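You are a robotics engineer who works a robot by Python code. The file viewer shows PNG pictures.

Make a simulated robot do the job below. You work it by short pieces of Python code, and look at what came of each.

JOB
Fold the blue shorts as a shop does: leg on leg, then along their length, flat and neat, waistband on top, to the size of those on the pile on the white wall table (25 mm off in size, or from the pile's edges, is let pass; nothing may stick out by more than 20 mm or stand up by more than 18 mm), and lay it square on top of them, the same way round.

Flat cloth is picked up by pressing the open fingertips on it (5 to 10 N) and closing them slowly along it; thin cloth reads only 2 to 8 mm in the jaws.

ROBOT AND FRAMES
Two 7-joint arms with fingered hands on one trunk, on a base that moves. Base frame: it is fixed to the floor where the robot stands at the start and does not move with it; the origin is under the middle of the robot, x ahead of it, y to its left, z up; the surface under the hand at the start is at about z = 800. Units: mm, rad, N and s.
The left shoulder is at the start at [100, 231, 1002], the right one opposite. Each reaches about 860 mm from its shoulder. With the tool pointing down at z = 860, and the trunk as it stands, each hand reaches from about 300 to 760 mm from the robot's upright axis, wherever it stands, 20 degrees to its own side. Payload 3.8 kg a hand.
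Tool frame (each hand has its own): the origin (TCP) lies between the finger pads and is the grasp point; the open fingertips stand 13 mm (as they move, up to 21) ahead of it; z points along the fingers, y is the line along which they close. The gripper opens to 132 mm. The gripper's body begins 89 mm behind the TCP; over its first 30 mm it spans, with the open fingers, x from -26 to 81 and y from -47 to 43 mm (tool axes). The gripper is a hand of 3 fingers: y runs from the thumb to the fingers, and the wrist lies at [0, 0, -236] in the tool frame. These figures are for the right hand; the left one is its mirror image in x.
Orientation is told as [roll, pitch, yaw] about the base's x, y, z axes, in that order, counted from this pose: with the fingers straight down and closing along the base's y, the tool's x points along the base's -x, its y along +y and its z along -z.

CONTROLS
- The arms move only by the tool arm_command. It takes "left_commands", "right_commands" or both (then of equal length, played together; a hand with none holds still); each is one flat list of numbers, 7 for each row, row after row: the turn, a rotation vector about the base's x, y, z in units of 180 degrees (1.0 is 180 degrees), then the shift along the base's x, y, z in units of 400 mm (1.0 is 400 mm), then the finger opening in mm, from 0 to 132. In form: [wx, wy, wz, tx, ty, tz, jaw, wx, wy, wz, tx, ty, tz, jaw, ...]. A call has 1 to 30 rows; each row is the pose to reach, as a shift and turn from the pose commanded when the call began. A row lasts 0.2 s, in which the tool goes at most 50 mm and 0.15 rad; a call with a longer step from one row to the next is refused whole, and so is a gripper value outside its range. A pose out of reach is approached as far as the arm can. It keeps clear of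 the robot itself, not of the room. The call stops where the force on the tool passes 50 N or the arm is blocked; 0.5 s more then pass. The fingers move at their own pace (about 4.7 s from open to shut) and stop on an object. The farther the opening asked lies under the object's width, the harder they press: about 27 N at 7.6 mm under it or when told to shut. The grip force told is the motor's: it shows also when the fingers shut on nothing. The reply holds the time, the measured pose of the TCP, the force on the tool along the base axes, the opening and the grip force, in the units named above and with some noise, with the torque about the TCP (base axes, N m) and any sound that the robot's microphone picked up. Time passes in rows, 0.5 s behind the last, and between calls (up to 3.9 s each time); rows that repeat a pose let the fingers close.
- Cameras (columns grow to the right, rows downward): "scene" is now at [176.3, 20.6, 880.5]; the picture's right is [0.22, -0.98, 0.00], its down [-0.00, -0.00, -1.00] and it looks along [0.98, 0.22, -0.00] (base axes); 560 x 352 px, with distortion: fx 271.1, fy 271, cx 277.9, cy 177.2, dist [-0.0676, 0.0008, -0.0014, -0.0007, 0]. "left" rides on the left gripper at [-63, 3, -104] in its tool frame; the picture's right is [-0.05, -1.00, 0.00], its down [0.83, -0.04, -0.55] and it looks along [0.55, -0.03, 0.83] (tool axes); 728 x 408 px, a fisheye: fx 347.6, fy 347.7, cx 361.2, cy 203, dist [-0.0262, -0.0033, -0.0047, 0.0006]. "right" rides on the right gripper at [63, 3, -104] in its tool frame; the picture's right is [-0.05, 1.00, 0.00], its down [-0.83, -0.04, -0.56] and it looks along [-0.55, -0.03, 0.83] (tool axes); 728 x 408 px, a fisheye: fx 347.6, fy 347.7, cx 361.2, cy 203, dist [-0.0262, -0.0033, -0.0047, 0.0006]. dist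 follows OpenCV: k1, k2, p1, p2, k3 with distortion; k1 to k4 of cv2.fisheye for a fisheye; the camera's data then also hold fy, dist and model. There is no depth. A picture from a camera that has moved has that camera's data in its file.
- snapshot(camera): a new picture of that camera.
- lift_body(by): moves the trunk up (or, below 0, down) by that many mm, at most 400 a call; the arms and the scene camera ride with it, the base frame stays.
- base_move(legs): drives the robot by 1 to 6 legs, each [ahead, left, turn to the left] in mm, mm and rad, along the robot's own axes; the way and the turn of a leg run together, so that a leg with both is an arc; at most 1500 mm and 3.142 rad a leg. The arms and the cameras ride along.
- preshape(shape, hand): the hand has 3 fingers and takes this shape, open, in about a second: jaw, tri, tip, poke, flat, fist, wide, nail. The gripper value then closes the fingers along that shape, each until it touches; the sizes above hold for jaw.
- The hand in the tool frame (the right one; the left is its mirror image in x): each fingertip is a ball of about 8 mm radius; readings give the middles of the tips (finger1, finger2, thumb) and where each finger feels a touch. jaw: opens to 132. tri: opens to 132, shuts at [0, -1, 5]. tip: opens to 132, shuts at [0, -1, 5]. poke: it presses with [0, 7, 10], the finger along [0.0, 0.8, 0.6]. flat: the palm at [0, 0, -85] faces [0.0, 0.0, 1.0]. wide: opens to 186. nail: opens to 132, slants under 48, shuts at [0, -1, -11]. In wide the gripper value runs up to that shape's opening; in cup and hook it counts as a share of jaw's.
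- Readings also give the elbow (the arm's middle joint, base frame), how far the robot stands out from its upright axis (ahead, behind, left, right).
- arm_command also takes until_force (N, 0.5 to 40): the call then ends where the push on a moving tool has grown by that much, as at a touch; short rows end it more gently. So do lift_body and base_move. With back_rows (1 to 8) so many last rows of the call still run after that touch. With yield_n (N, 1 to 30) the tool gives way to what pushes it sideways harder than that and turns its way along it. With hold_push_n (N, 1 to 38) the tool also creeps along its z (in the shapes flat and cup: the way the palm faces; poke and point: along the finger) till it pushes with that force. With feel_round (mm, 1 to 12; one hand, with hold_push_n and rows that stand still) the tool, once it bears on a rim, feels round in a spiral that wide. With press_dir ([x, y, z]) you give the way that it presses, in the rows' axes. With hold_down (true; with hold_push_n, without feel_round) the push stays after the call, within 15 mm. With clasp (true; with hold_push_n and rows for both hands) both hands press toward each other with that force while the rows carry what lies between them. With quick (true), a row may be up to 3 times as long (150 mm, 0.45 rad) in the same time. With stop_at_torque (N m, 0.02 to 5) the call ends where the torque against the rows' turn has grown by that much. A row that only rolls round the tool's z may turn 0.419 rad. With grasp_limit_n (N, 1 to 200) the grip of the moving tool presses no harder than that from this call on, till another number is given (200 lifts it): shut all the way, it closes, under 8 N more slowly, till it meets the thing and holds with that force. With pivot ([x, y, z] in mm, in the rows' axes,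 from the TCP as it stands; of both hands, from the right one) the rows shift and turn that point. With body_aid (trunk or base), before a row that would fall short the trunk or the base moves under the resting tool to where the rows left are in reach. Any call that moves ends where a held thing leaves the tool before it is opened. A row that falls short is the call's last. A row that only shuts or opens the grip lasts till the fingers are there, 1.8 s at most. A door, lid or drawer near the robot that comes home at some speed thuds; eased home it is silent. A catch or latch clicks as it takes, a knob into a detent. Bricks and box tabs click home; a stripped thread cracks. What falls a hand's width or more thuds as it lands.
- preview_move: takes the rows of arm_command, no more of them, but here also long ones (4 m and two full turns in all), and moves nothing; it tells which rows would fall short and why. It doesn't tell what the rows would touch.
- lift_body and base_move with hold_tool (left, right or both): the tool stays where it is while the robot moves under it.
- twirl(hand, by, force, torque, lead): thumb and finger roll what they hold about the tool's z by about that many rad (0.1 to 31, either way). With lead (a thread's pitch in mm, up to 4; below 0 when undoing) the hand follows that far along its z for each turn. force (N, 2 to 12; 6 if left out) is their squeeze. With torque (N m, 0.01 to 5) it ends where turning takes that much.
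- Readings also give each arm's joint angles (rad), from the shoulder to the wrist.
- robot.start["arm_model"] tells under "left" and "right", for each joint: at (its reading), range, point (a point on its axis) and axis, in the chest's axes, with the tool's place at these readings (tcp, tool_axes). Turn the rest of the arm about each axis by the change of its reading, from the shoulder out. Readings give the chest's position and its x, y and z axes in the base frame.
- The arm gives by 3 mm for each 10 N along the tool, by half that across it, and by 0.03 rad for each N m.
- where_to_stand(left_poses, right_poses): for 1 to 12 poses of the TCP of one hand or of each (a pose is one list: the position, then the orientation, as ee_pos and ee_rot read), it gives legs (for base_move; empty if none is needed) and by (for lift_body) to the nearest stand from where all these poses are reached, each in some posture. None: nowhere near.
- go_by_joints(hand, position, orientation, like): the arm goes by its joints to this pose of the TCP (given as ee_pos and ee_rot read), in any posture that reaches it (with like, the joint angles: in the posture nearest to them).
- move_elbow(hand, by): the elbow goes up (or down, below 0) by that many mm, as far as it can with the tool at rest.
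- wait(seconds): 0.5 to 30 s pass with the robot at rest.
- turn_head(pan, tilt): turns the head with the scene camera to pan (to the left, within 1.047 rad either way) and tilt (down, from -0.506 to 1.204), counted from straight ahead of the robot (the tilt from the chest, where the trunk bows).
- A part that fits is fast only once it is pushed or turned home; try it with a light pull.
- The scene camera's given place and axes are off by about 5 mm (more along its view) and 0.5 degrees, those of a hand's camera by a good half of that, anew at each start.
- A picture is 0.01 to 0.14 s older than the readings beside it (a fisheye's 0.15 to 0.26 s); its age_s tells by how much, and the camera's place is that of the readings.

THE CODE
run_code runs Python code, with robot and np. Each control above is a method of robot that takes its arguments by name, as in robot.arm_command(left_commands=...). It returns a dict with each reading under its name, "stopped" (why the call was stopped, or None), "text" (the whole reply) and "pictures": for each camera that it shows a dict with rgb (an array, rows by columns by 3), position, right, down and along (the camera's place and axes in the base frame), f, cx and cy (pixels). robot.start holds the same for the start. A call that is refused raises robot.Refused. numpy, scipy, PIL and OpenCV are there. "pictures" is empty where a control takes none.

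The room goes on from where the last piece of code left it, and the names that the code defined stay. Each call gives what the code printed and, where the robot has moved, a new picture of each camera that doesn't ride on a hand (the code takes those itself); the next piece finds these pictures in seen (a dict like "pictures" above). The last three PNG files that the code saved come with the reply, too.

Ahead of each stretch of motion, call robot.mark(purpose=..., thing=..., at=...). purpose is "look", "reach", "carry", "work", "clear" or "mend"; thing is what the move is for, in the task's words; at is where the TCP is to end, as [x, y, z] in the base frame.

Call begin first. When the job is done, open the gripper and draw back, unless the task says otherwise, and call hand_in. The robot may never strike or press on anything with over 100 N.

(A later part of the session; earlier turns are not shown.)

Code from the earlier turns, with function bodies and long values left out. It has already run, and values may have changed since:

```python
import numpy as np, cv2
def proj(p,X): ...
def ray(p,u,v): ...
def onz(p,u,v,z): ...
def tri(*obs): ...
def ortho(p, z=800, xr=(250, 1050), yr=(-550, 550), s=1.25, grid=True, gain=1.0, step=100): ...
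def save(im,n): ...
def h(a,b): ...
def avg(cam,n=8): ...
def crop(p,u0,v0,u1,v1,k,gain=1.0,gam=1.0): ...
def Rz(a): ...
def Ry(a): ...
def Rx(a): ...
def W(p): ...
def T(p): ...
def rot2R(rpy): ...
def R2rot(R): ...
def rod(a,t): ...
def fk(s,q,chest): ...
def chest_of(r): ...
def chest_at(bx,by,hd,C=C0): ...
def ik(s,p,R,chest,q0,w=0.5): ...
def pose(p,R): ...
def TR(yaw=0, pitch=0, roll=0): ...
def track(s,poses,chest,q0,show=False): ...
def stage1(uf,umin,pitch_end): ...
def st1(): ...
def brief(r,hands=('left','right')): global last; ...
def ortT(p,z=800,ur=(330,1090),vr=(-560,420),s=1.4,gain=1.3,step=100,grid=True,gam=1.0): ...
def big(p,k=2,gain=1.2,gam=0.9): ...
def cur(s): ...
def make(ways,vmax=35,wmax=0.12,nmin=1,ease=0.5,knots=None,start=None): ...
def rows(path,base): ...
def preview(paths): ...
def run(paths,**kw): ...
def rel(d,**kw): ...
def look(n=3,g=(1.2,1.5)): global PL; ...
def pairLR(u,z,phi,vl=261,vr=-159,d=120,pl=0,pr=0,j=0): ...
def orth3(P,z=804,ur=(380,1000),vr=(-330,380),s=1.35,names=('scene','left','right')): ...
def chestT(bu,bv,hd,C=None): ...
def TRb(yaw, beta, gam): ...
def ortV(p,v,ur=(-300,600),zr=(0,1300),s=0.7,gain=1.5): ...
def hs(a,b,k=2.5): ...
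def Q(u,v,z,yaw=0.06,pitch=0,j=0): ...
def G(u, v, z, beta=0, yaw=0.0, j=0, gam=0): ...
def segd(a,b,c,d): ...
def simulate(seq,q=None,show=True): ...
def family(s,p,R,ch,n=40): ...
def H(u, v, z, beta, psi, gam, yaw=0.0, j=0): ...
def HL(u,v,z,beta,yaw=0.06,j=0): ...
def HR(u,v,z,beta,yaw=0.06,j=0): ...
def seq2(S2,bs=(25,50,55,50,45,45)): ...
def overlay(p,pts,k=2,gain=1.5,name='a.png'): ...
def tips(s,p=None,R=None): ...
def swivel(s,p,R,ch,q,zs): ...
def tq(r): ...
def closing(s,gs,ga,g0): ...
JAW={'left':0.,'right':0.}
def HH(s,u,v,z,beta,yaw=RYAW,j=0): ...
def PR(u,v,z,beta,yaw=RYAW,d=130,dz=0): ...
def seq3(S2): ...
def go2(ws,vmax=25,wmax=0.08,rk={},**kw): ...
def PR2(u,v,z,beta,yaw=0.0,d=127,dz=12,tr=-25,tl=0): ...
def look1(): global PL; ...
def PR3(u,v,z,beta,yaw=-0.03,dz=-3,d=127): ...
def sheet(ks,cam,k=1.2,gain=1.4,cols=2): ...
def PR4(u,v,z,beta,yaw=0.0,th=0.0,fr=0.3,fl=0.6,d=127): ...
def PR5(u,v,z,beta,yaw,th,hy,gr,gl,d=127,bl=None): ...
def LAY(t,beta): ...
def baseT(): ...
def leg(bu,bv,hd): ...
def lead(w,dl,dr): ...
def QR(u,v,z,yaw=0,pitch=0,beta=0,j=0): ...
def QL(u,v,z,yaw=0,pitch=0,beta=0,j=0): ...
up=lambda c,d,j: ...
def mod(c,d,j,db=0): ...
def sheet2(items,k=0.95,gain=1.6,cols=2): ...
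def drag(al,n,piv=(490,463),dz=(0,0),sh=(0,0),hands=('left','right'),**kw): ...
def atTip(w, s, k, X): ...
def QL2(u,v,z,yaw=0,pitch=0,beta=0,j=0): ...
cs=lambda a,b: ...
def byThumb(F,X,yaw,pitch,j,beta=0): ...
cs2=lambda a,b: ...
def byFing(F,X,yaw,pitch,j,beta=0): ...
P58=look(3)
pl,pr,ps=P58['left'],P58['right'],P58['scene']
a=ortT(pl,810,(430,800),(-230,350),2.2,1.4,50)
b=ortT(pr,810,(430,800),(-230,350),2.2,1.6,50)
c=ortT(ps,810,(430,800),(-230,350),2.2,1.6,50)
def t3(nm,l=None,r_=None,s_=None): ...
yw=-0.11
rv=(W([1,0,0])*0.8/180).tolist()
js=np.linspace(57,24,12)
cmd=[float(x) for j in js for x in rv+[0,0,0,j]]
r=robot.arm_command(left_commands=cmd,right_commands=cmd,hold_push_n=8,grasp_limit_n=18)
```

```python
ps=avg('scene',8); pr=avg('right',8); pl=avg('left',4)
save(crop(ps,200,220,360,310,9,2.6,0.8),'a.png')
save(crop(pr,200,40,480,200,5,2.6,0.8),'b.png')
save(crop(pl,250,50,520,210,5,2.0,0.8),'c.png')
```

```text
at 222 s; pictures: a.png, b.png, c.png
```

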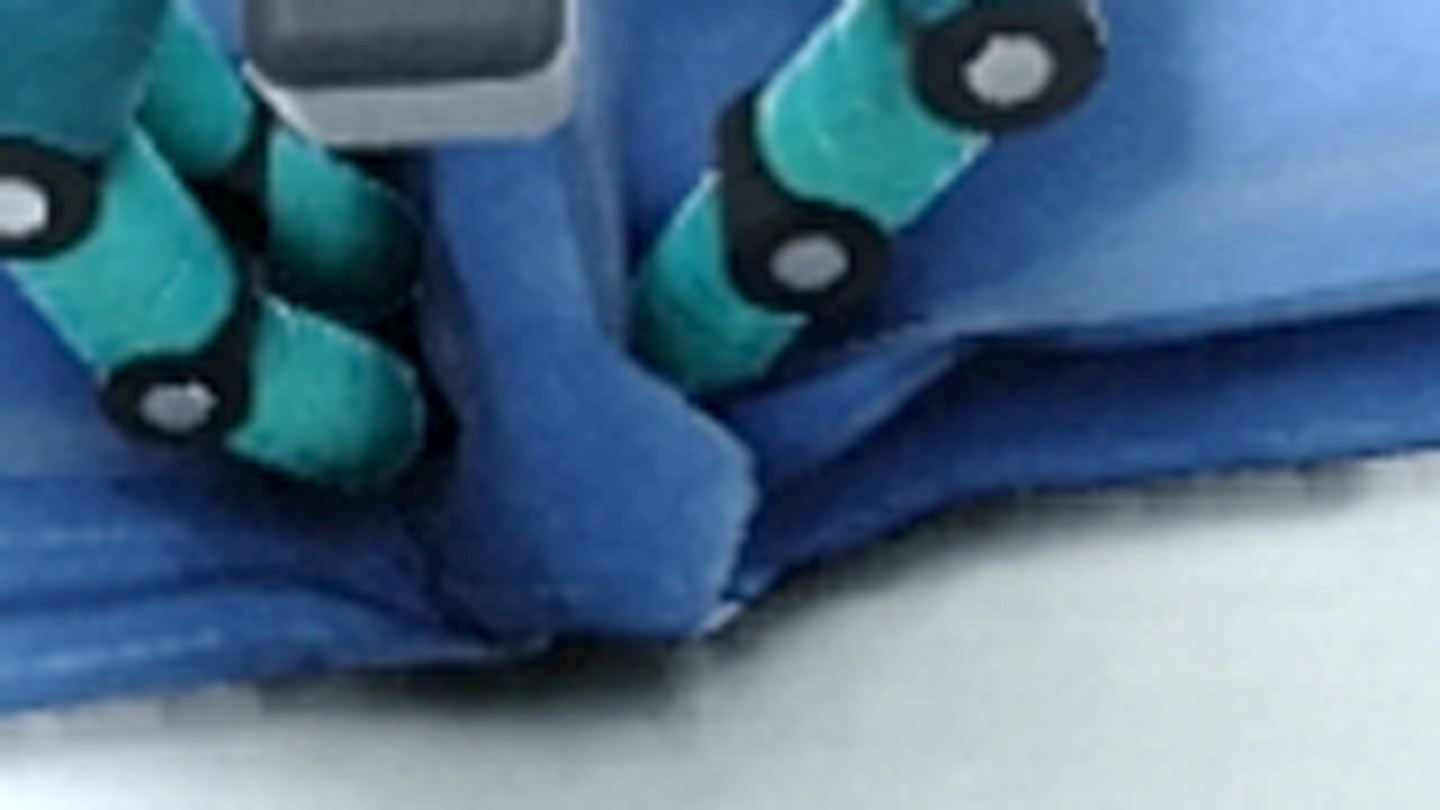

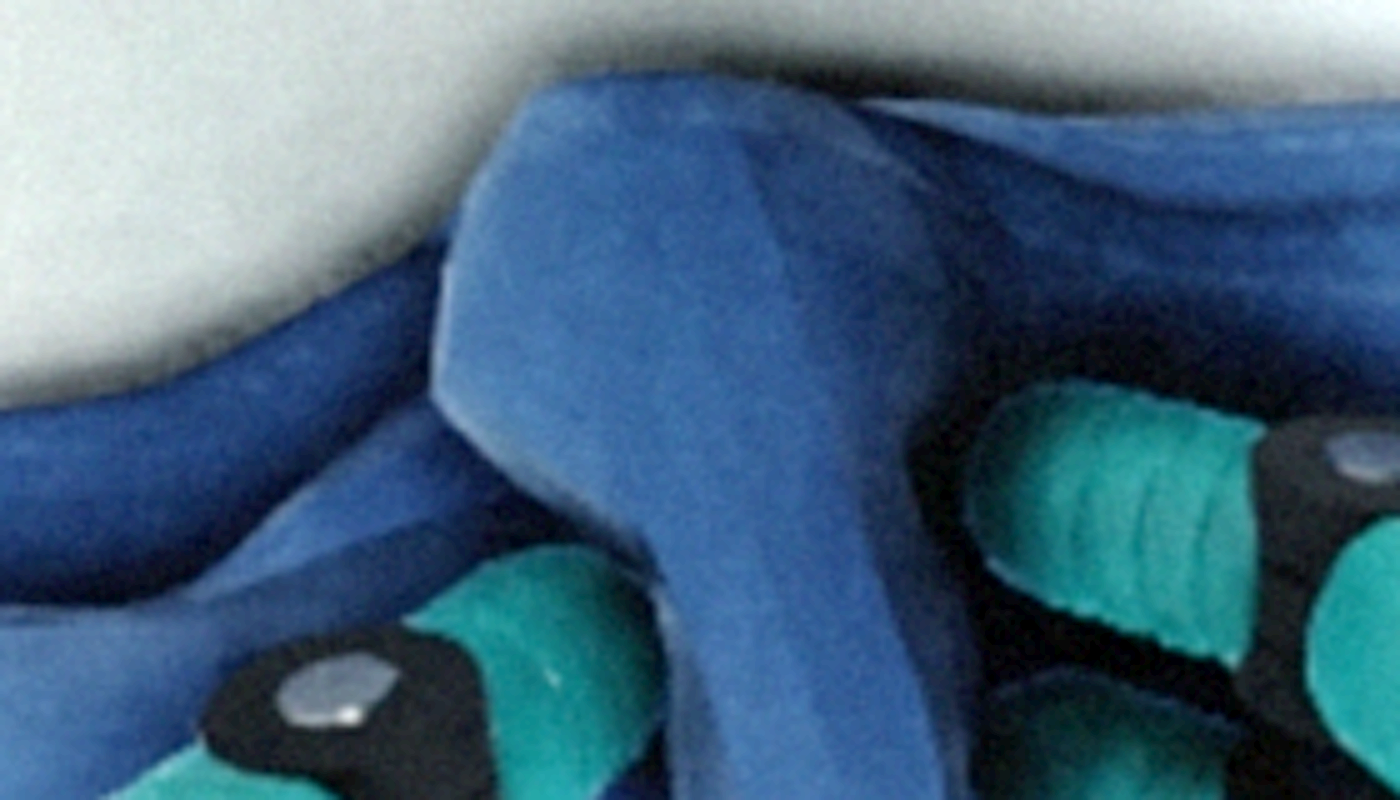

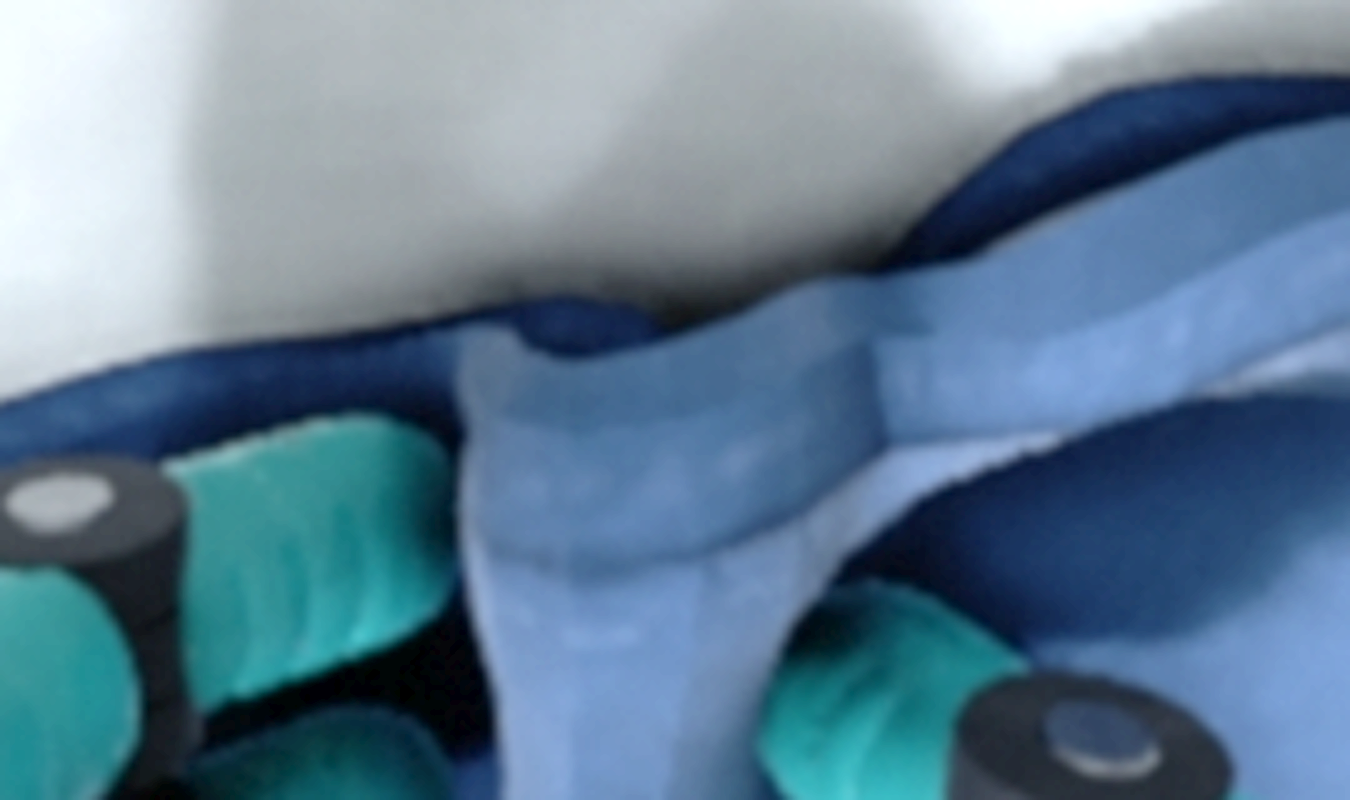

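```python
dv=W([-0.11,-0.994,0])
seq=[(1.8,20),(3.4,17),(5,14),(6.2,11),(6.8,8),(7,4),(7,0),(7,0)]
cmd=[float(x) for s_,j in seq for x in [0,0,0,*(dv*s_/400),j]]
r=robot.arm_command(left_commands=cmd,right_commands=cmd,hold_push_n=9,grasp_limit_n=20)
JAW['left']=JAW['right']=0
brief(r); tq(r)
P61=look(2)
```

```text
t 223.3 stopped None
  left T [707.   18.9 817.8] z_ax [0.01, 0.01, -1.0] y_ax [0.11, 0.99, 0.01] F [0.2 3.  8.4] gap 14.0 grip 20.5 elb [ 633.4  283.6 1163.9]
     q [1.6, 0.87, -1.61, 1.42, -1.52, 1.2, -0.27] tips [[-12.7, 11.9, 3.9], [12.6, 11.4, 2.9], [-0.2, -9.1, 1.3]]
  right T [505.3  43.9 818. ] z_ax [0.01, 0.02, -1.0] y_ax [0.11, 0.99, 0.02] F [ 1.5  3.3 10.1] gap 16.4 grip 19.9 elb [ 379.4 -132.5 1266.2]
     q [2.19, 0.14, -2.08, 1.61, -1.13, 0.71, 2.74] tips [[12.5, 12.8, 3.2], [-12.1, 12.0, 3.8], [-0.2, -9.7, 1.3]]
  base T [151.  136.5] -0.54 chest [ 150.8  132.9 1166. ] pitch 0.219 out [620.0, 280.0, 460.0, 310.0] trunk [-461.0, 21.0]
left tool F [ 0.1  3.1 -8.4] tool M (Ncm) [-7.1  7.9  1.1] tip bottoms z [806.1, 807.0, 808.4]
right tool F [ -1.2   3.7 -10. ] tool M (Ncm) [-13.2   6.7  -0.7] tip bottoms z [807.0, 806.6, 808.5]
at 225 s; pictures: scene, a.png, b.png, c.png
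```

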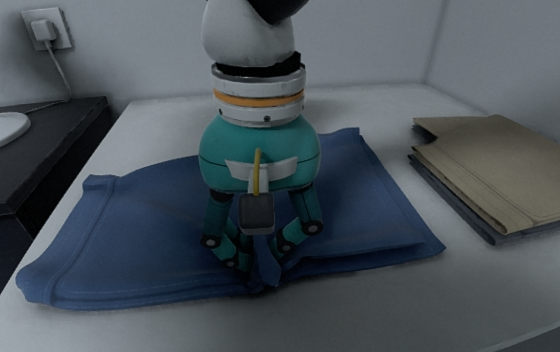

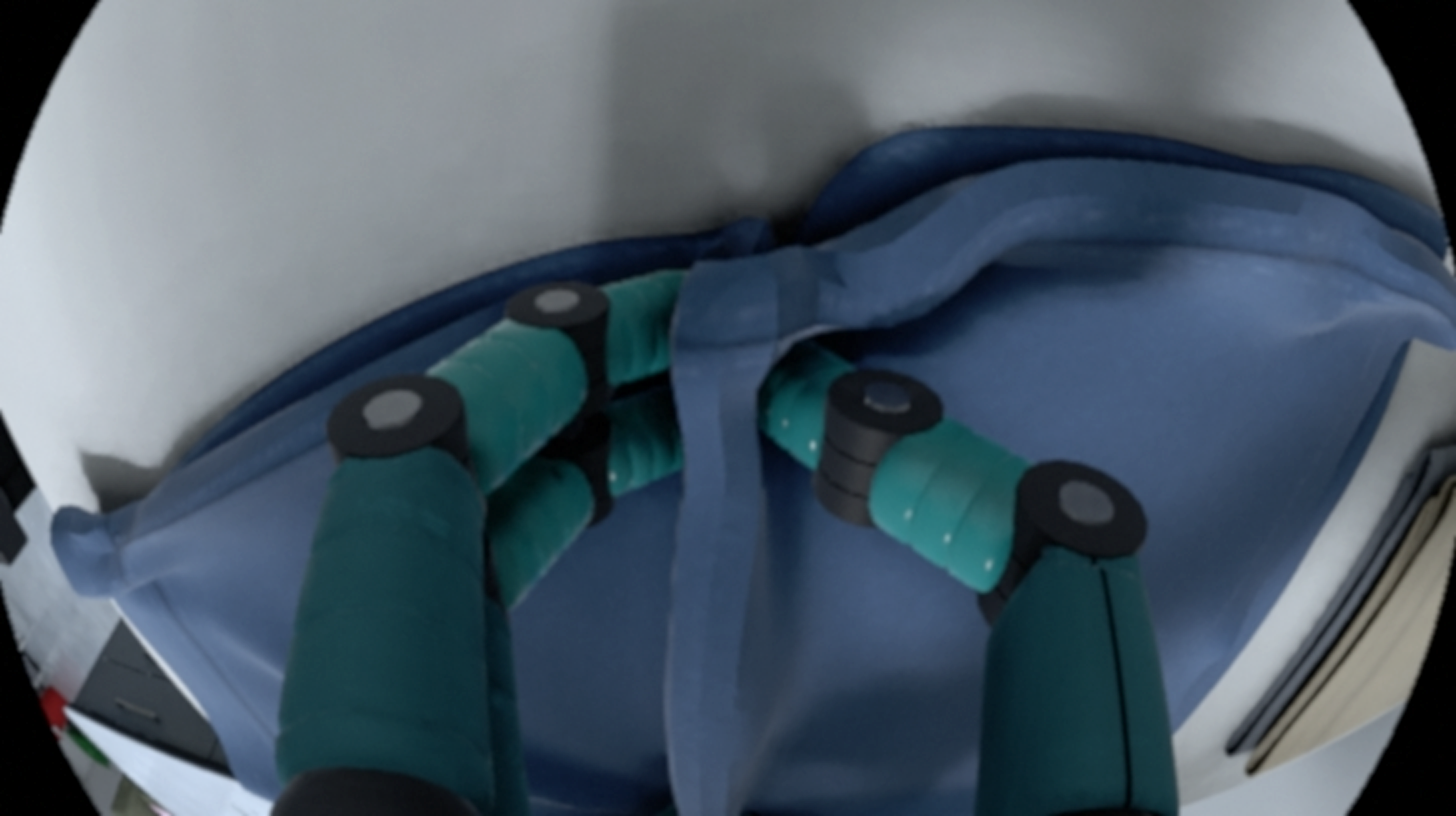

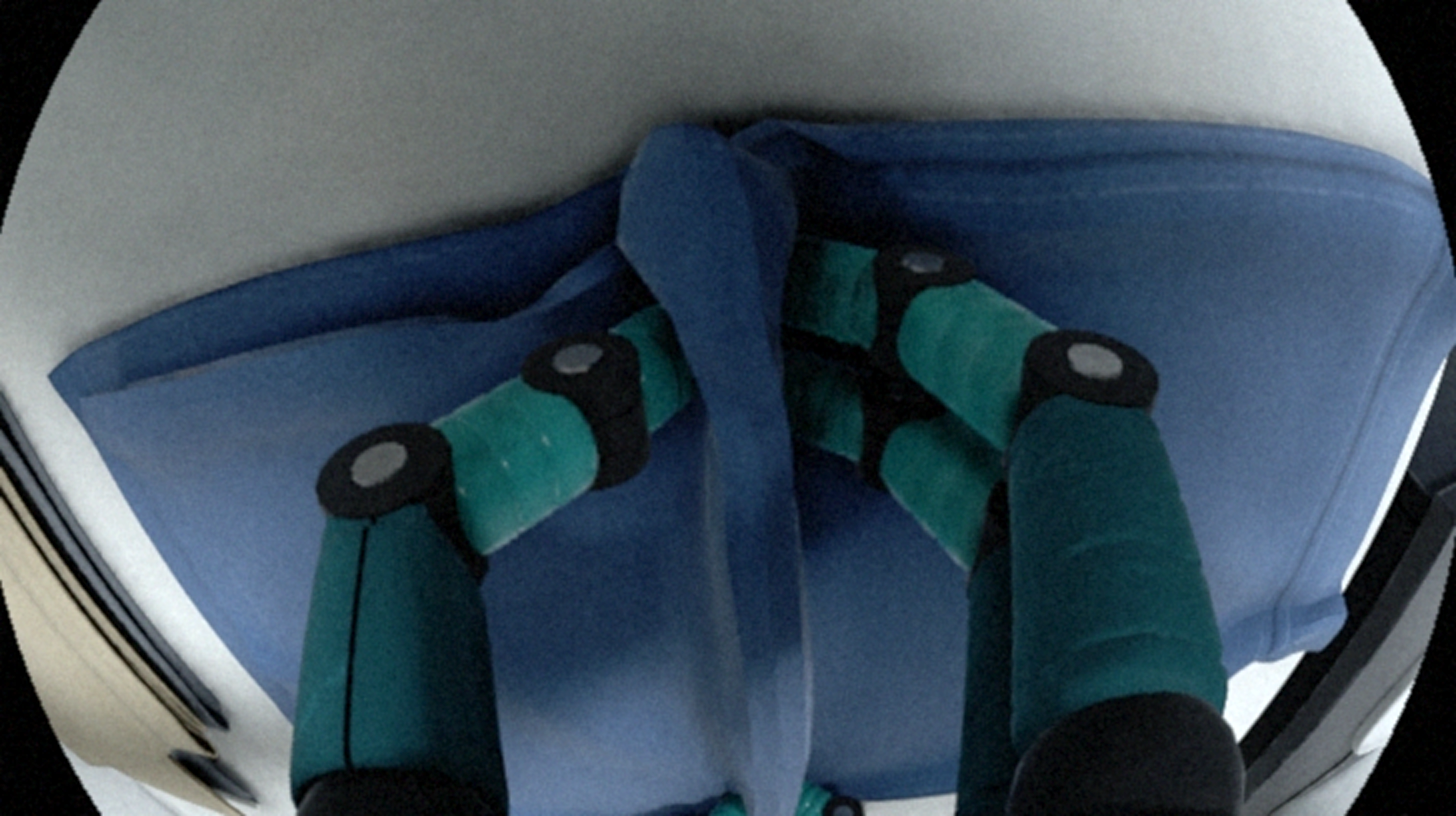

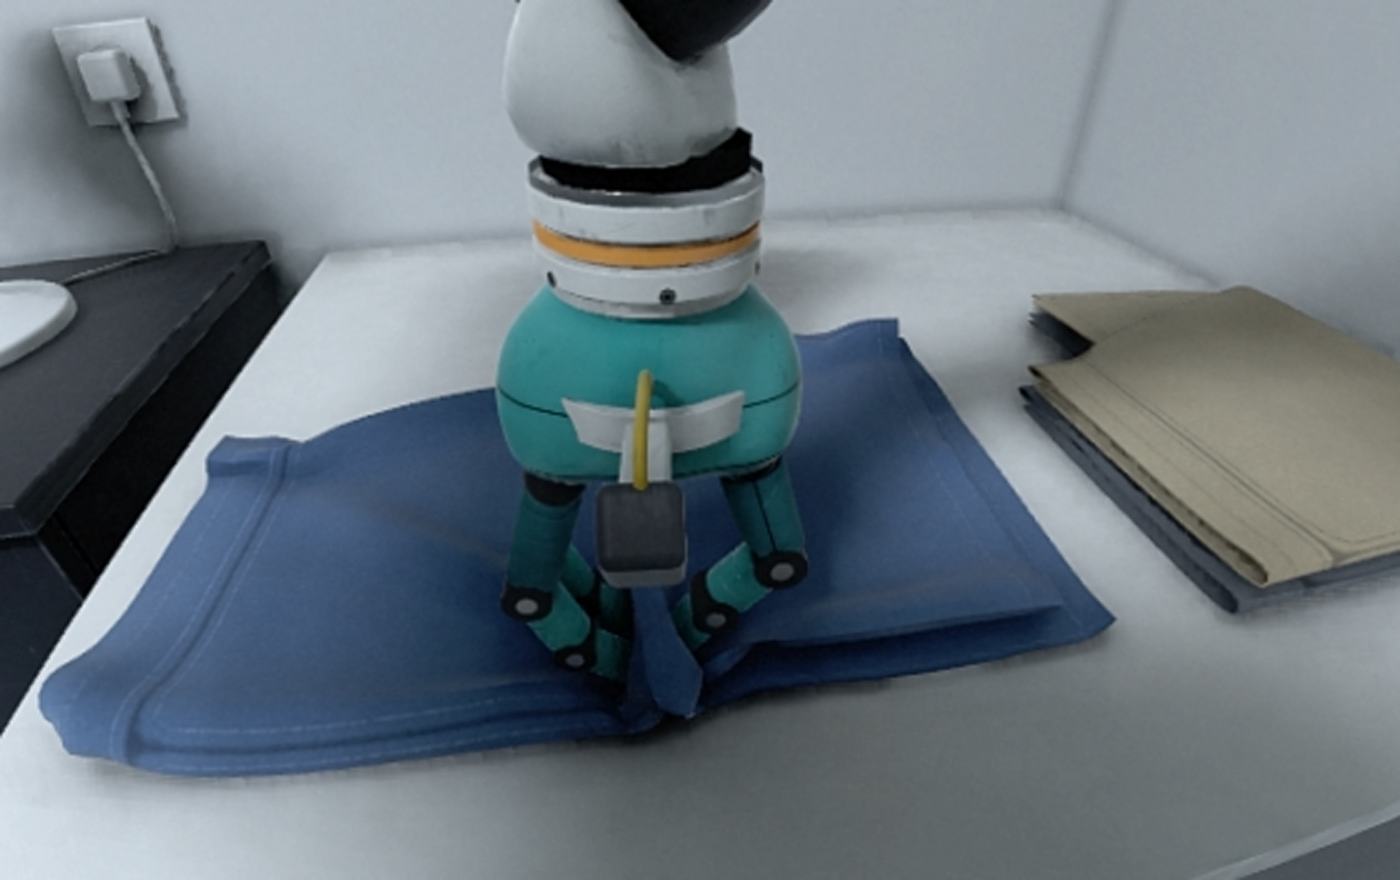

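```python
robot.mark(purpose="work",thing="blue shorts (lift them by the fold line so they hang folded)",at=W([502,-60,1110]).tolist())
l=[(0,0,4,0),(0,0,10,0),(0,0,19,0),(0,0,30,0),(0,0,42,0),(0,0,52,0)]
r=rel({'left':l,'right':l}); tq(r)
P62=look(2)
```

```text
t 227.2 stopped None
  left T [707.   17.4 864.4] z_ax [0.0, 0.01, -1.0] y_ax [0.12, 0.99, 0.01] F [-0.2  0.1 -0.6] gap 9.2 grip 20.0 elb [ 634.5  292.4 1189.1]
     q [1.66, 0.92, -1.57, 1.47, -1.48, 1.27, -0.27] tips [[-12.2, 11.1, 4.4], [12.1, 10.6, 4.8], [-0.6, -9.1, 2.9]]
  right T [504.5  41.1 865.5] z_ax [0.01, 0.02, -1.0] y_ax [0.11, 0.99, 0.02] F [ 1.3 -0.3 -1. ] gap 12.8 grip 19.9 elb [ 366.9 -141.9 1299.1]
     q [2.26, 0.21, -2.02, 1.66, -1.07, 0.78, 2.71] tips [[12.6, 10.0, 2.9], [-12.1, 12.0, 3.8], [0.0, -9.6, 2.0]]
  base T [151.  136.5] -0.54 chest [ 151.9  132.1 1165.9] pitch 0.22 out [620.0, 280.0, 460.0, 310.0] trunk [-461.0, 21.0]
   ["left joints allow a turn about the tool's z of: [2.618, -3.316]", "right joints allow a turn about the tool's z of: [1.396, -5.76]"]
left tool F [0.2 0.1 0.6] tool M (Ncm) [ 0.9 11.  -0.9] tip bottoms z [852.1, 851.7, 853.4]
right tool F [-1.3 -0.1  1. ] tool M (Ncm) [-2.2  9.   0.2] tip bottoms z [854.7, 853.9, 855.3]
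at 227 s; pictures: scene, a.png, b.png, c.png
```

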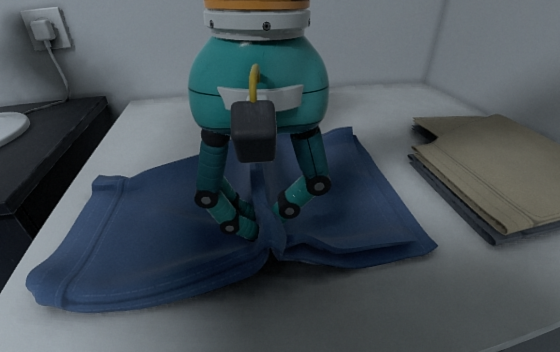

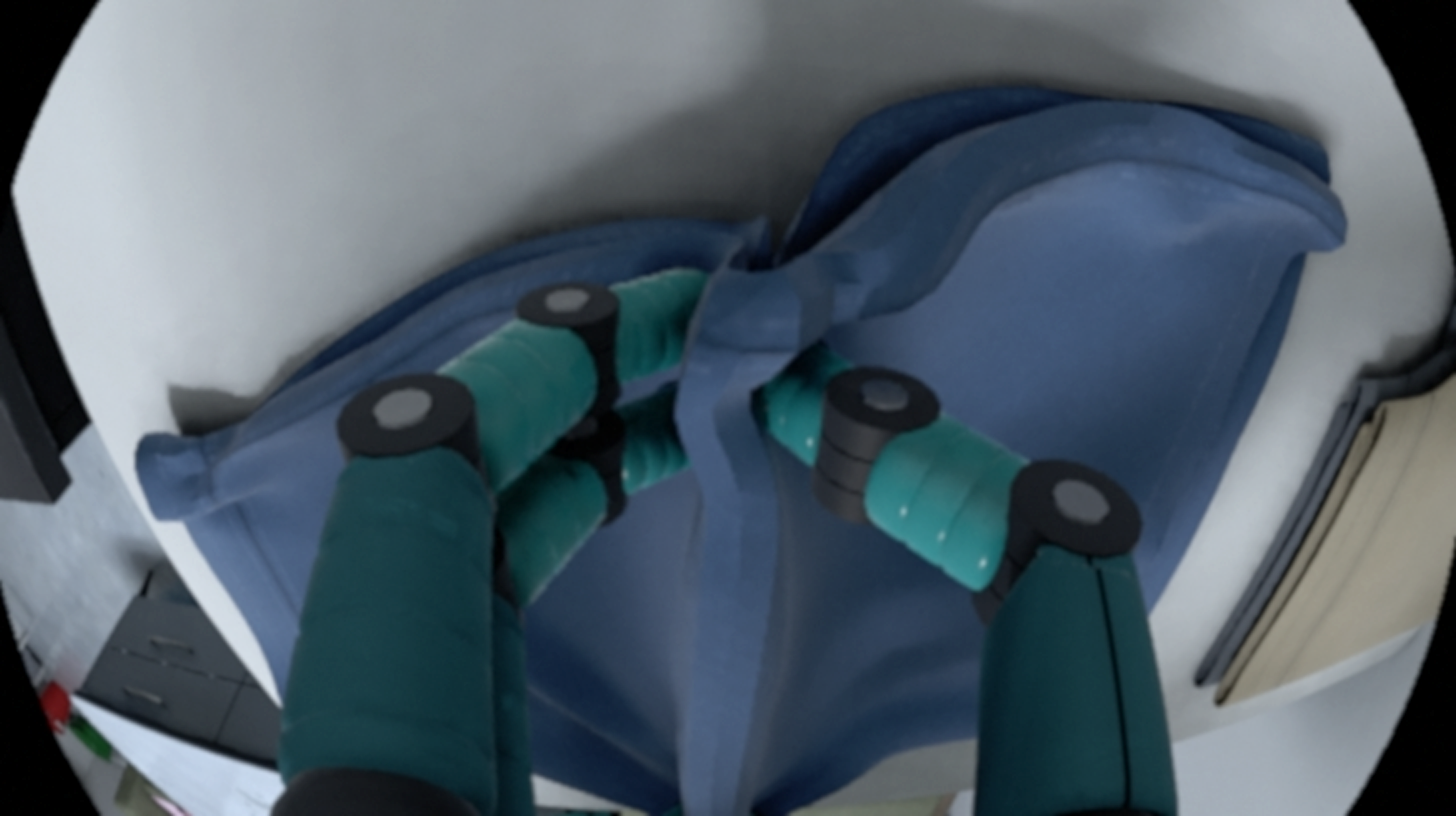

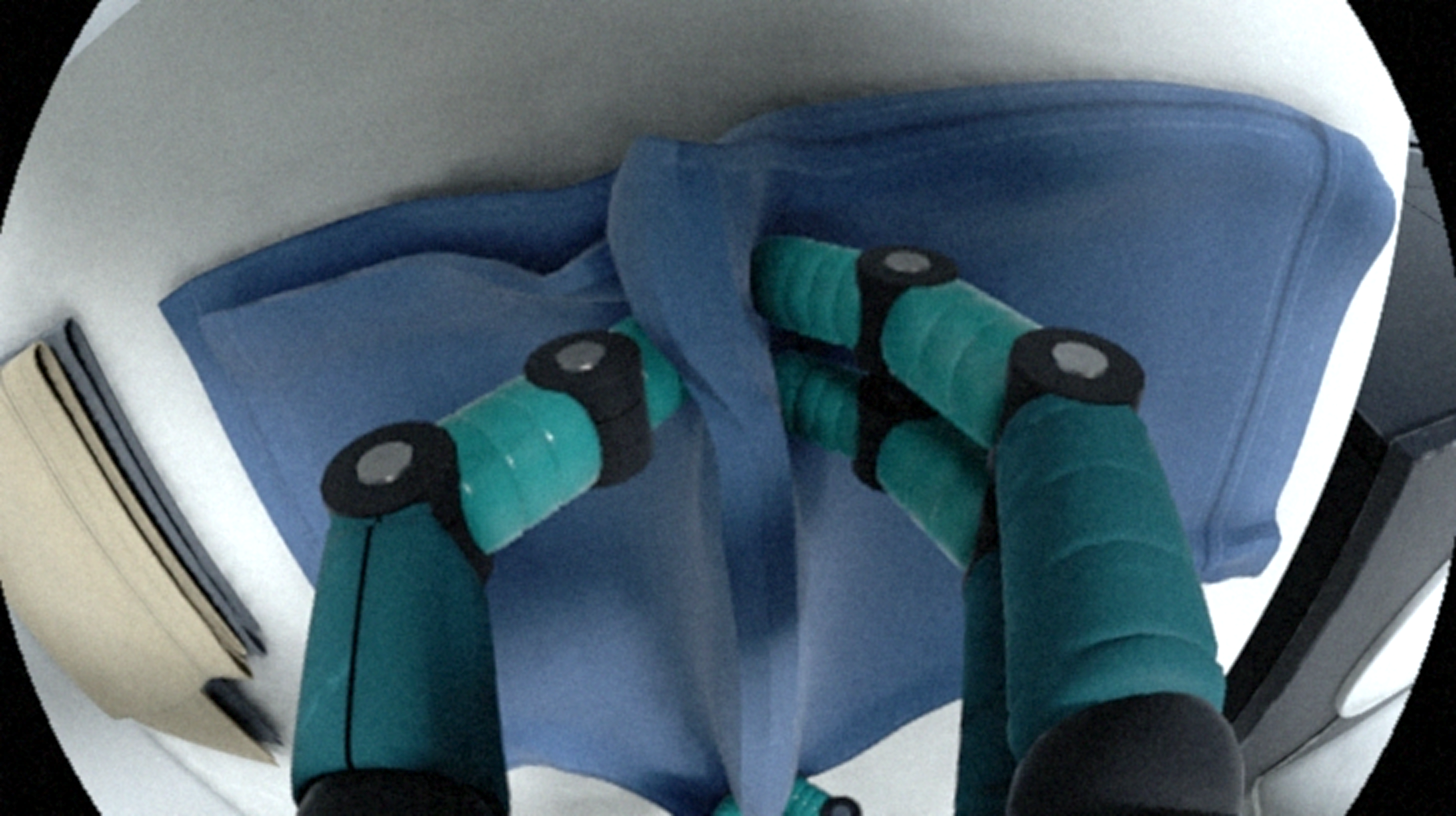

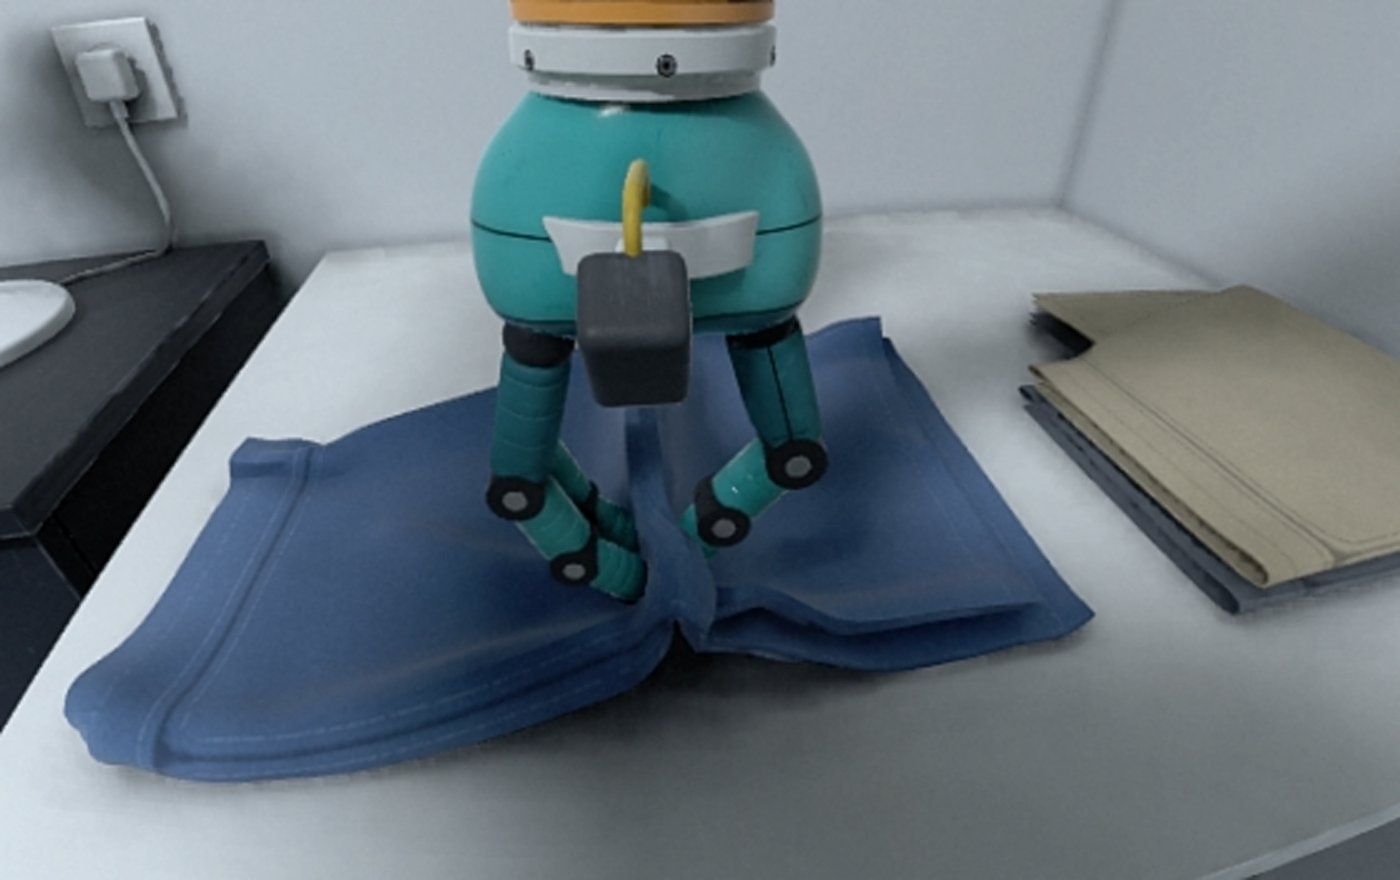

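```python
Sp=tuple(baseT())
for S1 in [(175,10,-0.92),(170,0,-0.8),(165,-20,-0.75)]:
  seq=[(Sp,G(711,12,1000,0,-0.08),G(507,30,1000,0,-0.08)),
     (Sp,G(717,-95,1105,0,0),G(513,-95,1105,0,0)),
     (S1,G(717,-95,1105,0,0),G(513,-95,1105,0,0)),
     (S1,G(717,-230,1085,0,0),G(513,-230,1085,0,0)),
     (S1,G(717,-330,1000,10,0),G(513,-330,1000,10,0)),
     (S1,G(717,-430,900,20,0),G(513,-430,900,20,0)),
     (S1,G(717,-458,858,20,0),G(513,-458,858,20,0)),
     (S1,G(717,-485,855,30,0),G(513,-485,855,30,0))]
  print(simulate(seq)); print()
```

```text
[150.97, 136.55, -0.54] [ 507.   30. 1000.] err 0 0 L [1.9, 1.0, -1.5, 1.4, -1.3, 1.5, -0.3] R [2.4, 0.4, -1.9, 1.7, -0.9, 1.0, 2.6] elbR [ 325. -166. 1370.] elbL [ 627.  299. 1252.] dd 191
[150.97, 136.55, -0.54] [ 513.  -95. 1105.] err 0 0 L [2.1, 0.6, -1.5, 0.7, -1.3, 1.7, -0.4] R [2.4, 0.7, -1.8, 1.6, -0.9, 1.3, 2.2] elbR [ 260. -245. 1395.] elbL [ 578.  164. 1285.] dd 180
[175.0, 10.0, -0.92] [ 513.  -95. 1105.] err 0 0 L [2.0, 1.7, -1.5, 1.9, -1.2, 1.7, -0.0] R [2.6, 0.2, -1.6, 1.3, -0.8, 1.3, 2.2] elbR [ 260. -247. 1388.] elbL [ 684.  198. 1294.] dd 203
[175.0, 10.0, -0.92] [ 513. -230. 1085.] err 0 0 L [2.0, 1.2, -1.5, 1.5, -1.2, 1.6, 0.0] R [2.4, 0.4, -1.7, 1.4, -0.9, 1.3, 2.0] elbR [ 233. -324. 1369.] elbL [ 692.   66. 1292.] dd 203
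[175.0, 10.0, -0.92] [ 513. -330. 1000.] err 0 0 L [1.8, 1.1, -1.5, 1.3, -1.3, 1.3, 0.0] R [2.3, 0.4, -1.9, 1.4, -1.1, 1.2, 1.9] elbR [ 239. -349. 1335.] elbL [ 689.    8. 1246.] dd 203
[175.0, 10.0, -0.92] [ 513. -430.  900.] err 0 0 L [1.7, 0.8, -1.5, 1.0, -1.4, 1.0, -0.1] R [2.2, 0.3, -2.1, 1.3, -1.3, 1.1, 1.9] elbR [ 256. -365. 1274.] elbL [ 662.  -60. 1175.] dd 201
[175.0, 10.0, -0.92] [ 513. -458.  858.] err 0 0 L [1.6, 0.6, -1.5, 0.7, -1.4, 1.0, -0.2] R [2.0, 0.3, -2.1, 1.2, -1.3, 1.0, 1.9] elbR [ 260. -373. 1239.] elbL [ 630.  -98. 1142.] dd 195
[175.0, 10.0, -0.92] [ 513. -485.  855.] err 0 0 L [1.6, 0.6, -1.4, 0.8, -1.4, 0.8, -0.2] R [2.1, 0.2, -2.2, 1.2, -1.4, 1.0, 2.0] elbR [ 272. -358. 1237.] elbL [ 637.  -87. 1129.] dd 197
{'e': np.float64(0.001143545742306731), 'ev': np.float64(-373.12098492357086), 'q6': np.float64(1.3445509556340611), 'dd': np.float64(180.06371746685838)}

[150.97, 136.55, -0.54] [ 507.   30. 1000.] err 0 0 L [1.9, 1.0, -1.5, 1.4, -1.3, 1.5, -0.3] R [2.4, 0.4, -1.9, 1.7, -0.9, 1.0, 2.6] elbR [ 325. -166. 1370.] elbL [ 627.  299. 1252.] dd 191
[150.97, 136.55, -0.54] [ 513.  -95. 1105.] err 0 0 L [2.1, 0.6, -1.5, 0.7, -1.3, 1.7, -0.4] R [2.4, 0.7, -1.8, 1.6, -0.9, 1.3, 2.2] elbR [ 260. -245. 1395.] elbL [ 578.  164. 1285.] dd 180
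[170.0, 0.0, -0.8] [ 513.  -95. 1105.] err 0 0 L [2.0, 1.5, -1.5, 1.8, -1.2, 1.7, -0.1] R [2.6, 0.3, -1.6, 1.4, -0.8, 1.3, 2.3] elbR [ 274. -267. 1395.] elbL [ 668.  197. 1298.] dd 201
[170.0, 0.0, -0.8] [ 513. -230. 1085.] err 0 0 L [2.0, 1.1, -1.5, 1.4, -1.2, 1.6, -0.1] R [2.4, 0.5, -1.7, 1.5, -0.9, 1.3, 2.1] elbR [ 245. -349. 1378.] elbL [ 669.   64. 1290.] dd 202
[170.0, 0.0, -0.8] [ 513. -330. 1000.] err 0 0 L [1.8, 0.9, -1.5, 1.2, -1.3, 1.4, -0.1] R [2.3, 0.5, -1.9, 1.5, -1.1, 1.2, 2.0] elbR [ 250. -374. 1347.] elbL [ 664.    5. 1240.] dd 201
[170.0, 0.0, -0.8] [ 513. -430.  900.] err 0 0 L [1.7, 0.6, -1.5, 0.8, -1.4, 1.1, -0.2] R [2.2, 0.4, -2.1, 1.4, -1.3, 1.0, 2.1] elbR [ 269. -390. 1290.] elbL [ 626.  -68. 1164.] dd 194
[170.0, 0.0, -0.8] [ 513. -458.  858.] err 1 0 L [1.7, 0.2, -1.4, 0.2, -1.3, 1.1, -0.6] R [2.1, 0.4, -2.2, 1.3, -1.4, 1.0, 2.0] elbR [ 273. -400. 1257.] elbL [ 551. -131. 1127.] dd 170
[170.0, 0.0, -0.8] [ 513. -485.  855.] err 1 0 L [1.6, 0.2, -1.3, 0.0, -1.2, 1.0, -0.7] R [2.1, 0.3, -2.3, 1.3, -1.5, 1.0, 2.1] elbR [ 287. -383. 1255.] elbL [ 534. -140. 1116.] dd 161
{'e': np.float64(0.9858769251681037), 'ev': np.float64(-399.71039789979346), 'q6': np.float64(1.3254860489835811), 'dd': np.float64(160.63177556817598)}

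[150.97, 136.55, -0.54] [ 507.   30. 1000.] err 0 0 L [1.9, 1.0, -1.5, 1.4, -1.3, 1.5, -0.3] R [2.4, 0.4, -1.9, 1.7, -0.9, 1.0, 2.6] elbR [ 325. -166. 1370.] elbL [ 627.  299. 1252.] dd 191
[150.97, 136.55, -0.54] [ 513.  -95. 1105.] err 0 0 L [2.1, 0.6, -1.5, 0.7, -1.3, 1.7, -0.4] R [2.4, 0.7, -1.8, 1.6, -0.9, 1.3, 2.2] elbR [ 260. -245. 1395.] elbL [ 578.  164. 1285.] dd 180
[165.0, -20.0, -0.75] [ 513.  -95. 1105.] err 0 0 L [2.0, 1.5, -1.4, 1.7, -1.2, 1.7, -0.1] R [2.6, 0.3, -1.6, 1.4, -0.7, 1.3, 2.3] elbR [ 283. -278. 1395.] elbL [ 654.  194. 1298.] dd 199
[165.0, -20.0, -0.75] [ 513. -230. 1085.] err 0 0 L [2.0, 1.1, -1.5, 1.4, -1.2, 1.6, -0.1] R [2.4, 0.5, -1.8, 1.5, -0.8, 1.3, 2.1] elbR [ 253. -365. 1383.] elbL [ 659.   62. 1290.] dd 200
[165.0, -20.0, -0.75] [ 513. -330. 1000.] err 0 0 L [1.8, 0.9, -1.5, 1.2, -1.3, 1.4, -0.1] R [2.3, 0.5, -1.9, 1.6, -1.1, 1.2, 2.1] elbR [ 259. -390. 1353.] elbL [ 655.    4. 1239.] dd 200
[165.0, -20.0, -0.75] [ 513. -430.  900.] err 0 0 L [1.7, 0.5, -1.4, 0.8, -1.4, 1.1, -0.3] R [2.2, 0.5, -2.1, 1.5, -1.3, 1.0, 2.1] elbR [ 278. -406. 1298.] elbL [ 620.  -70. 1164.] dd 193
[165.0, -20.0, -0.75] [ 513. -458.  858.] err 0 0 L [1.7, 0.2, -1.4, 0.2, -1.3, 1.1, -0.6] R [2.1, 0.4, -2.2, 1.4, -1.4, 1.0, 2.1] elbR [ 283. -417. 1266.] elbL [ 552. -132. 1128.] dd 170
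[165.0, -20.0, -0.75] [ 513. -485.  855.] err 0 0 L [1.6, 0.3, -1.4, 0.4, -1.3, 0.9, -0.5] R [2.1, 0.4, -2.3, 1.4, -1.5, 1.0, 2.2] elbR [ 297. -399. 1264.] elbL [ 578. -109. 1118.] dd 181
{'e': np.float64(0.013908193301520285), 'ev': np.float64(-416.9725477076829), 'q6': np.float64(1.3254860489835811), 'dd': np.float64(170.24224928265608)}
at 227 s; pictures: none, as the robot has not moved
```

```python
ws=[(G(709,15,940,0,-0.11),G(506,38,940,0,-0.11)),(G(711,10,1015,0,-0.08),G(507.5,28,1015,0,-0.08)),(G(715,-30,1090,0,-0.03),G(511,-24,1090,0,-0.03)),(G(717,-90,1110,0,0),G(513,-90,1110,0,0))]
r=go2(ws,vmax=22,wmax=0.08); tq(r)
P63=look(3)
```

```text
t 231.9 stopped None
  left T [ 716.8  -89.4 1109.2] z_ax [-0.01, 0.0, -1.0] y_ax [-0.0, 1.0, 0.0] F [-1.6  0.2 -1.5] gap 8.8 grip 19.9 elb [ 582.6  170.9 1288.1]
     q [2.06, 0.61, -1.45, 0.8, -1.26, 1.74, -0.38] tips [[-12.2, 11.1, 4.4], [12.1, 10.6, 4.8], [-0.2, -7.7, 2.0]]
  right T [ 513.1  -89.5 1109.7] z_ax [-0.01, 0.0, -1.0] y_ax [0.0, 1.0, 0.0] F [ 2.3 -0.4 -1.6] gap 12.8 grip 20.2 elb [ 263.8 -246.6 1394.1]
     q [2.44, 0.73, -1.81, 1.6, -0.85, 1.35, 2.21] tips [[12.6, 10.0, 2.9], [-12.1, 12.0, 3.8], [0.0, -9.6, 2.0]]
  base T [151.  136.5] -0.54 chest [ 151.9  132.3 1165.9] pitch 0.22 out [680.0, 280.0, 330.0, 340.0] trunk [-461.0, 21.0]
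   ["left joints allow a turn about the tool's z of: [2.618, -3.491]", "right joints allow a turn about the tool's z of: [1.396, -5.411]"]
left tool F [1.6 0.2 1.5] tool M (Ncm) [3.6 3.5 1. ] tip bottoms z [1096.8, 1096.5, 1099.2]
right tool F [-2.3 -0.4  1.6] tool M (Ncm) [-6.2  9.3  1. ] tip bottoms z [1098.9, 1097.9, 1099.7]
at 235 s; pictures: scene, a.png, b.png, c.png
```

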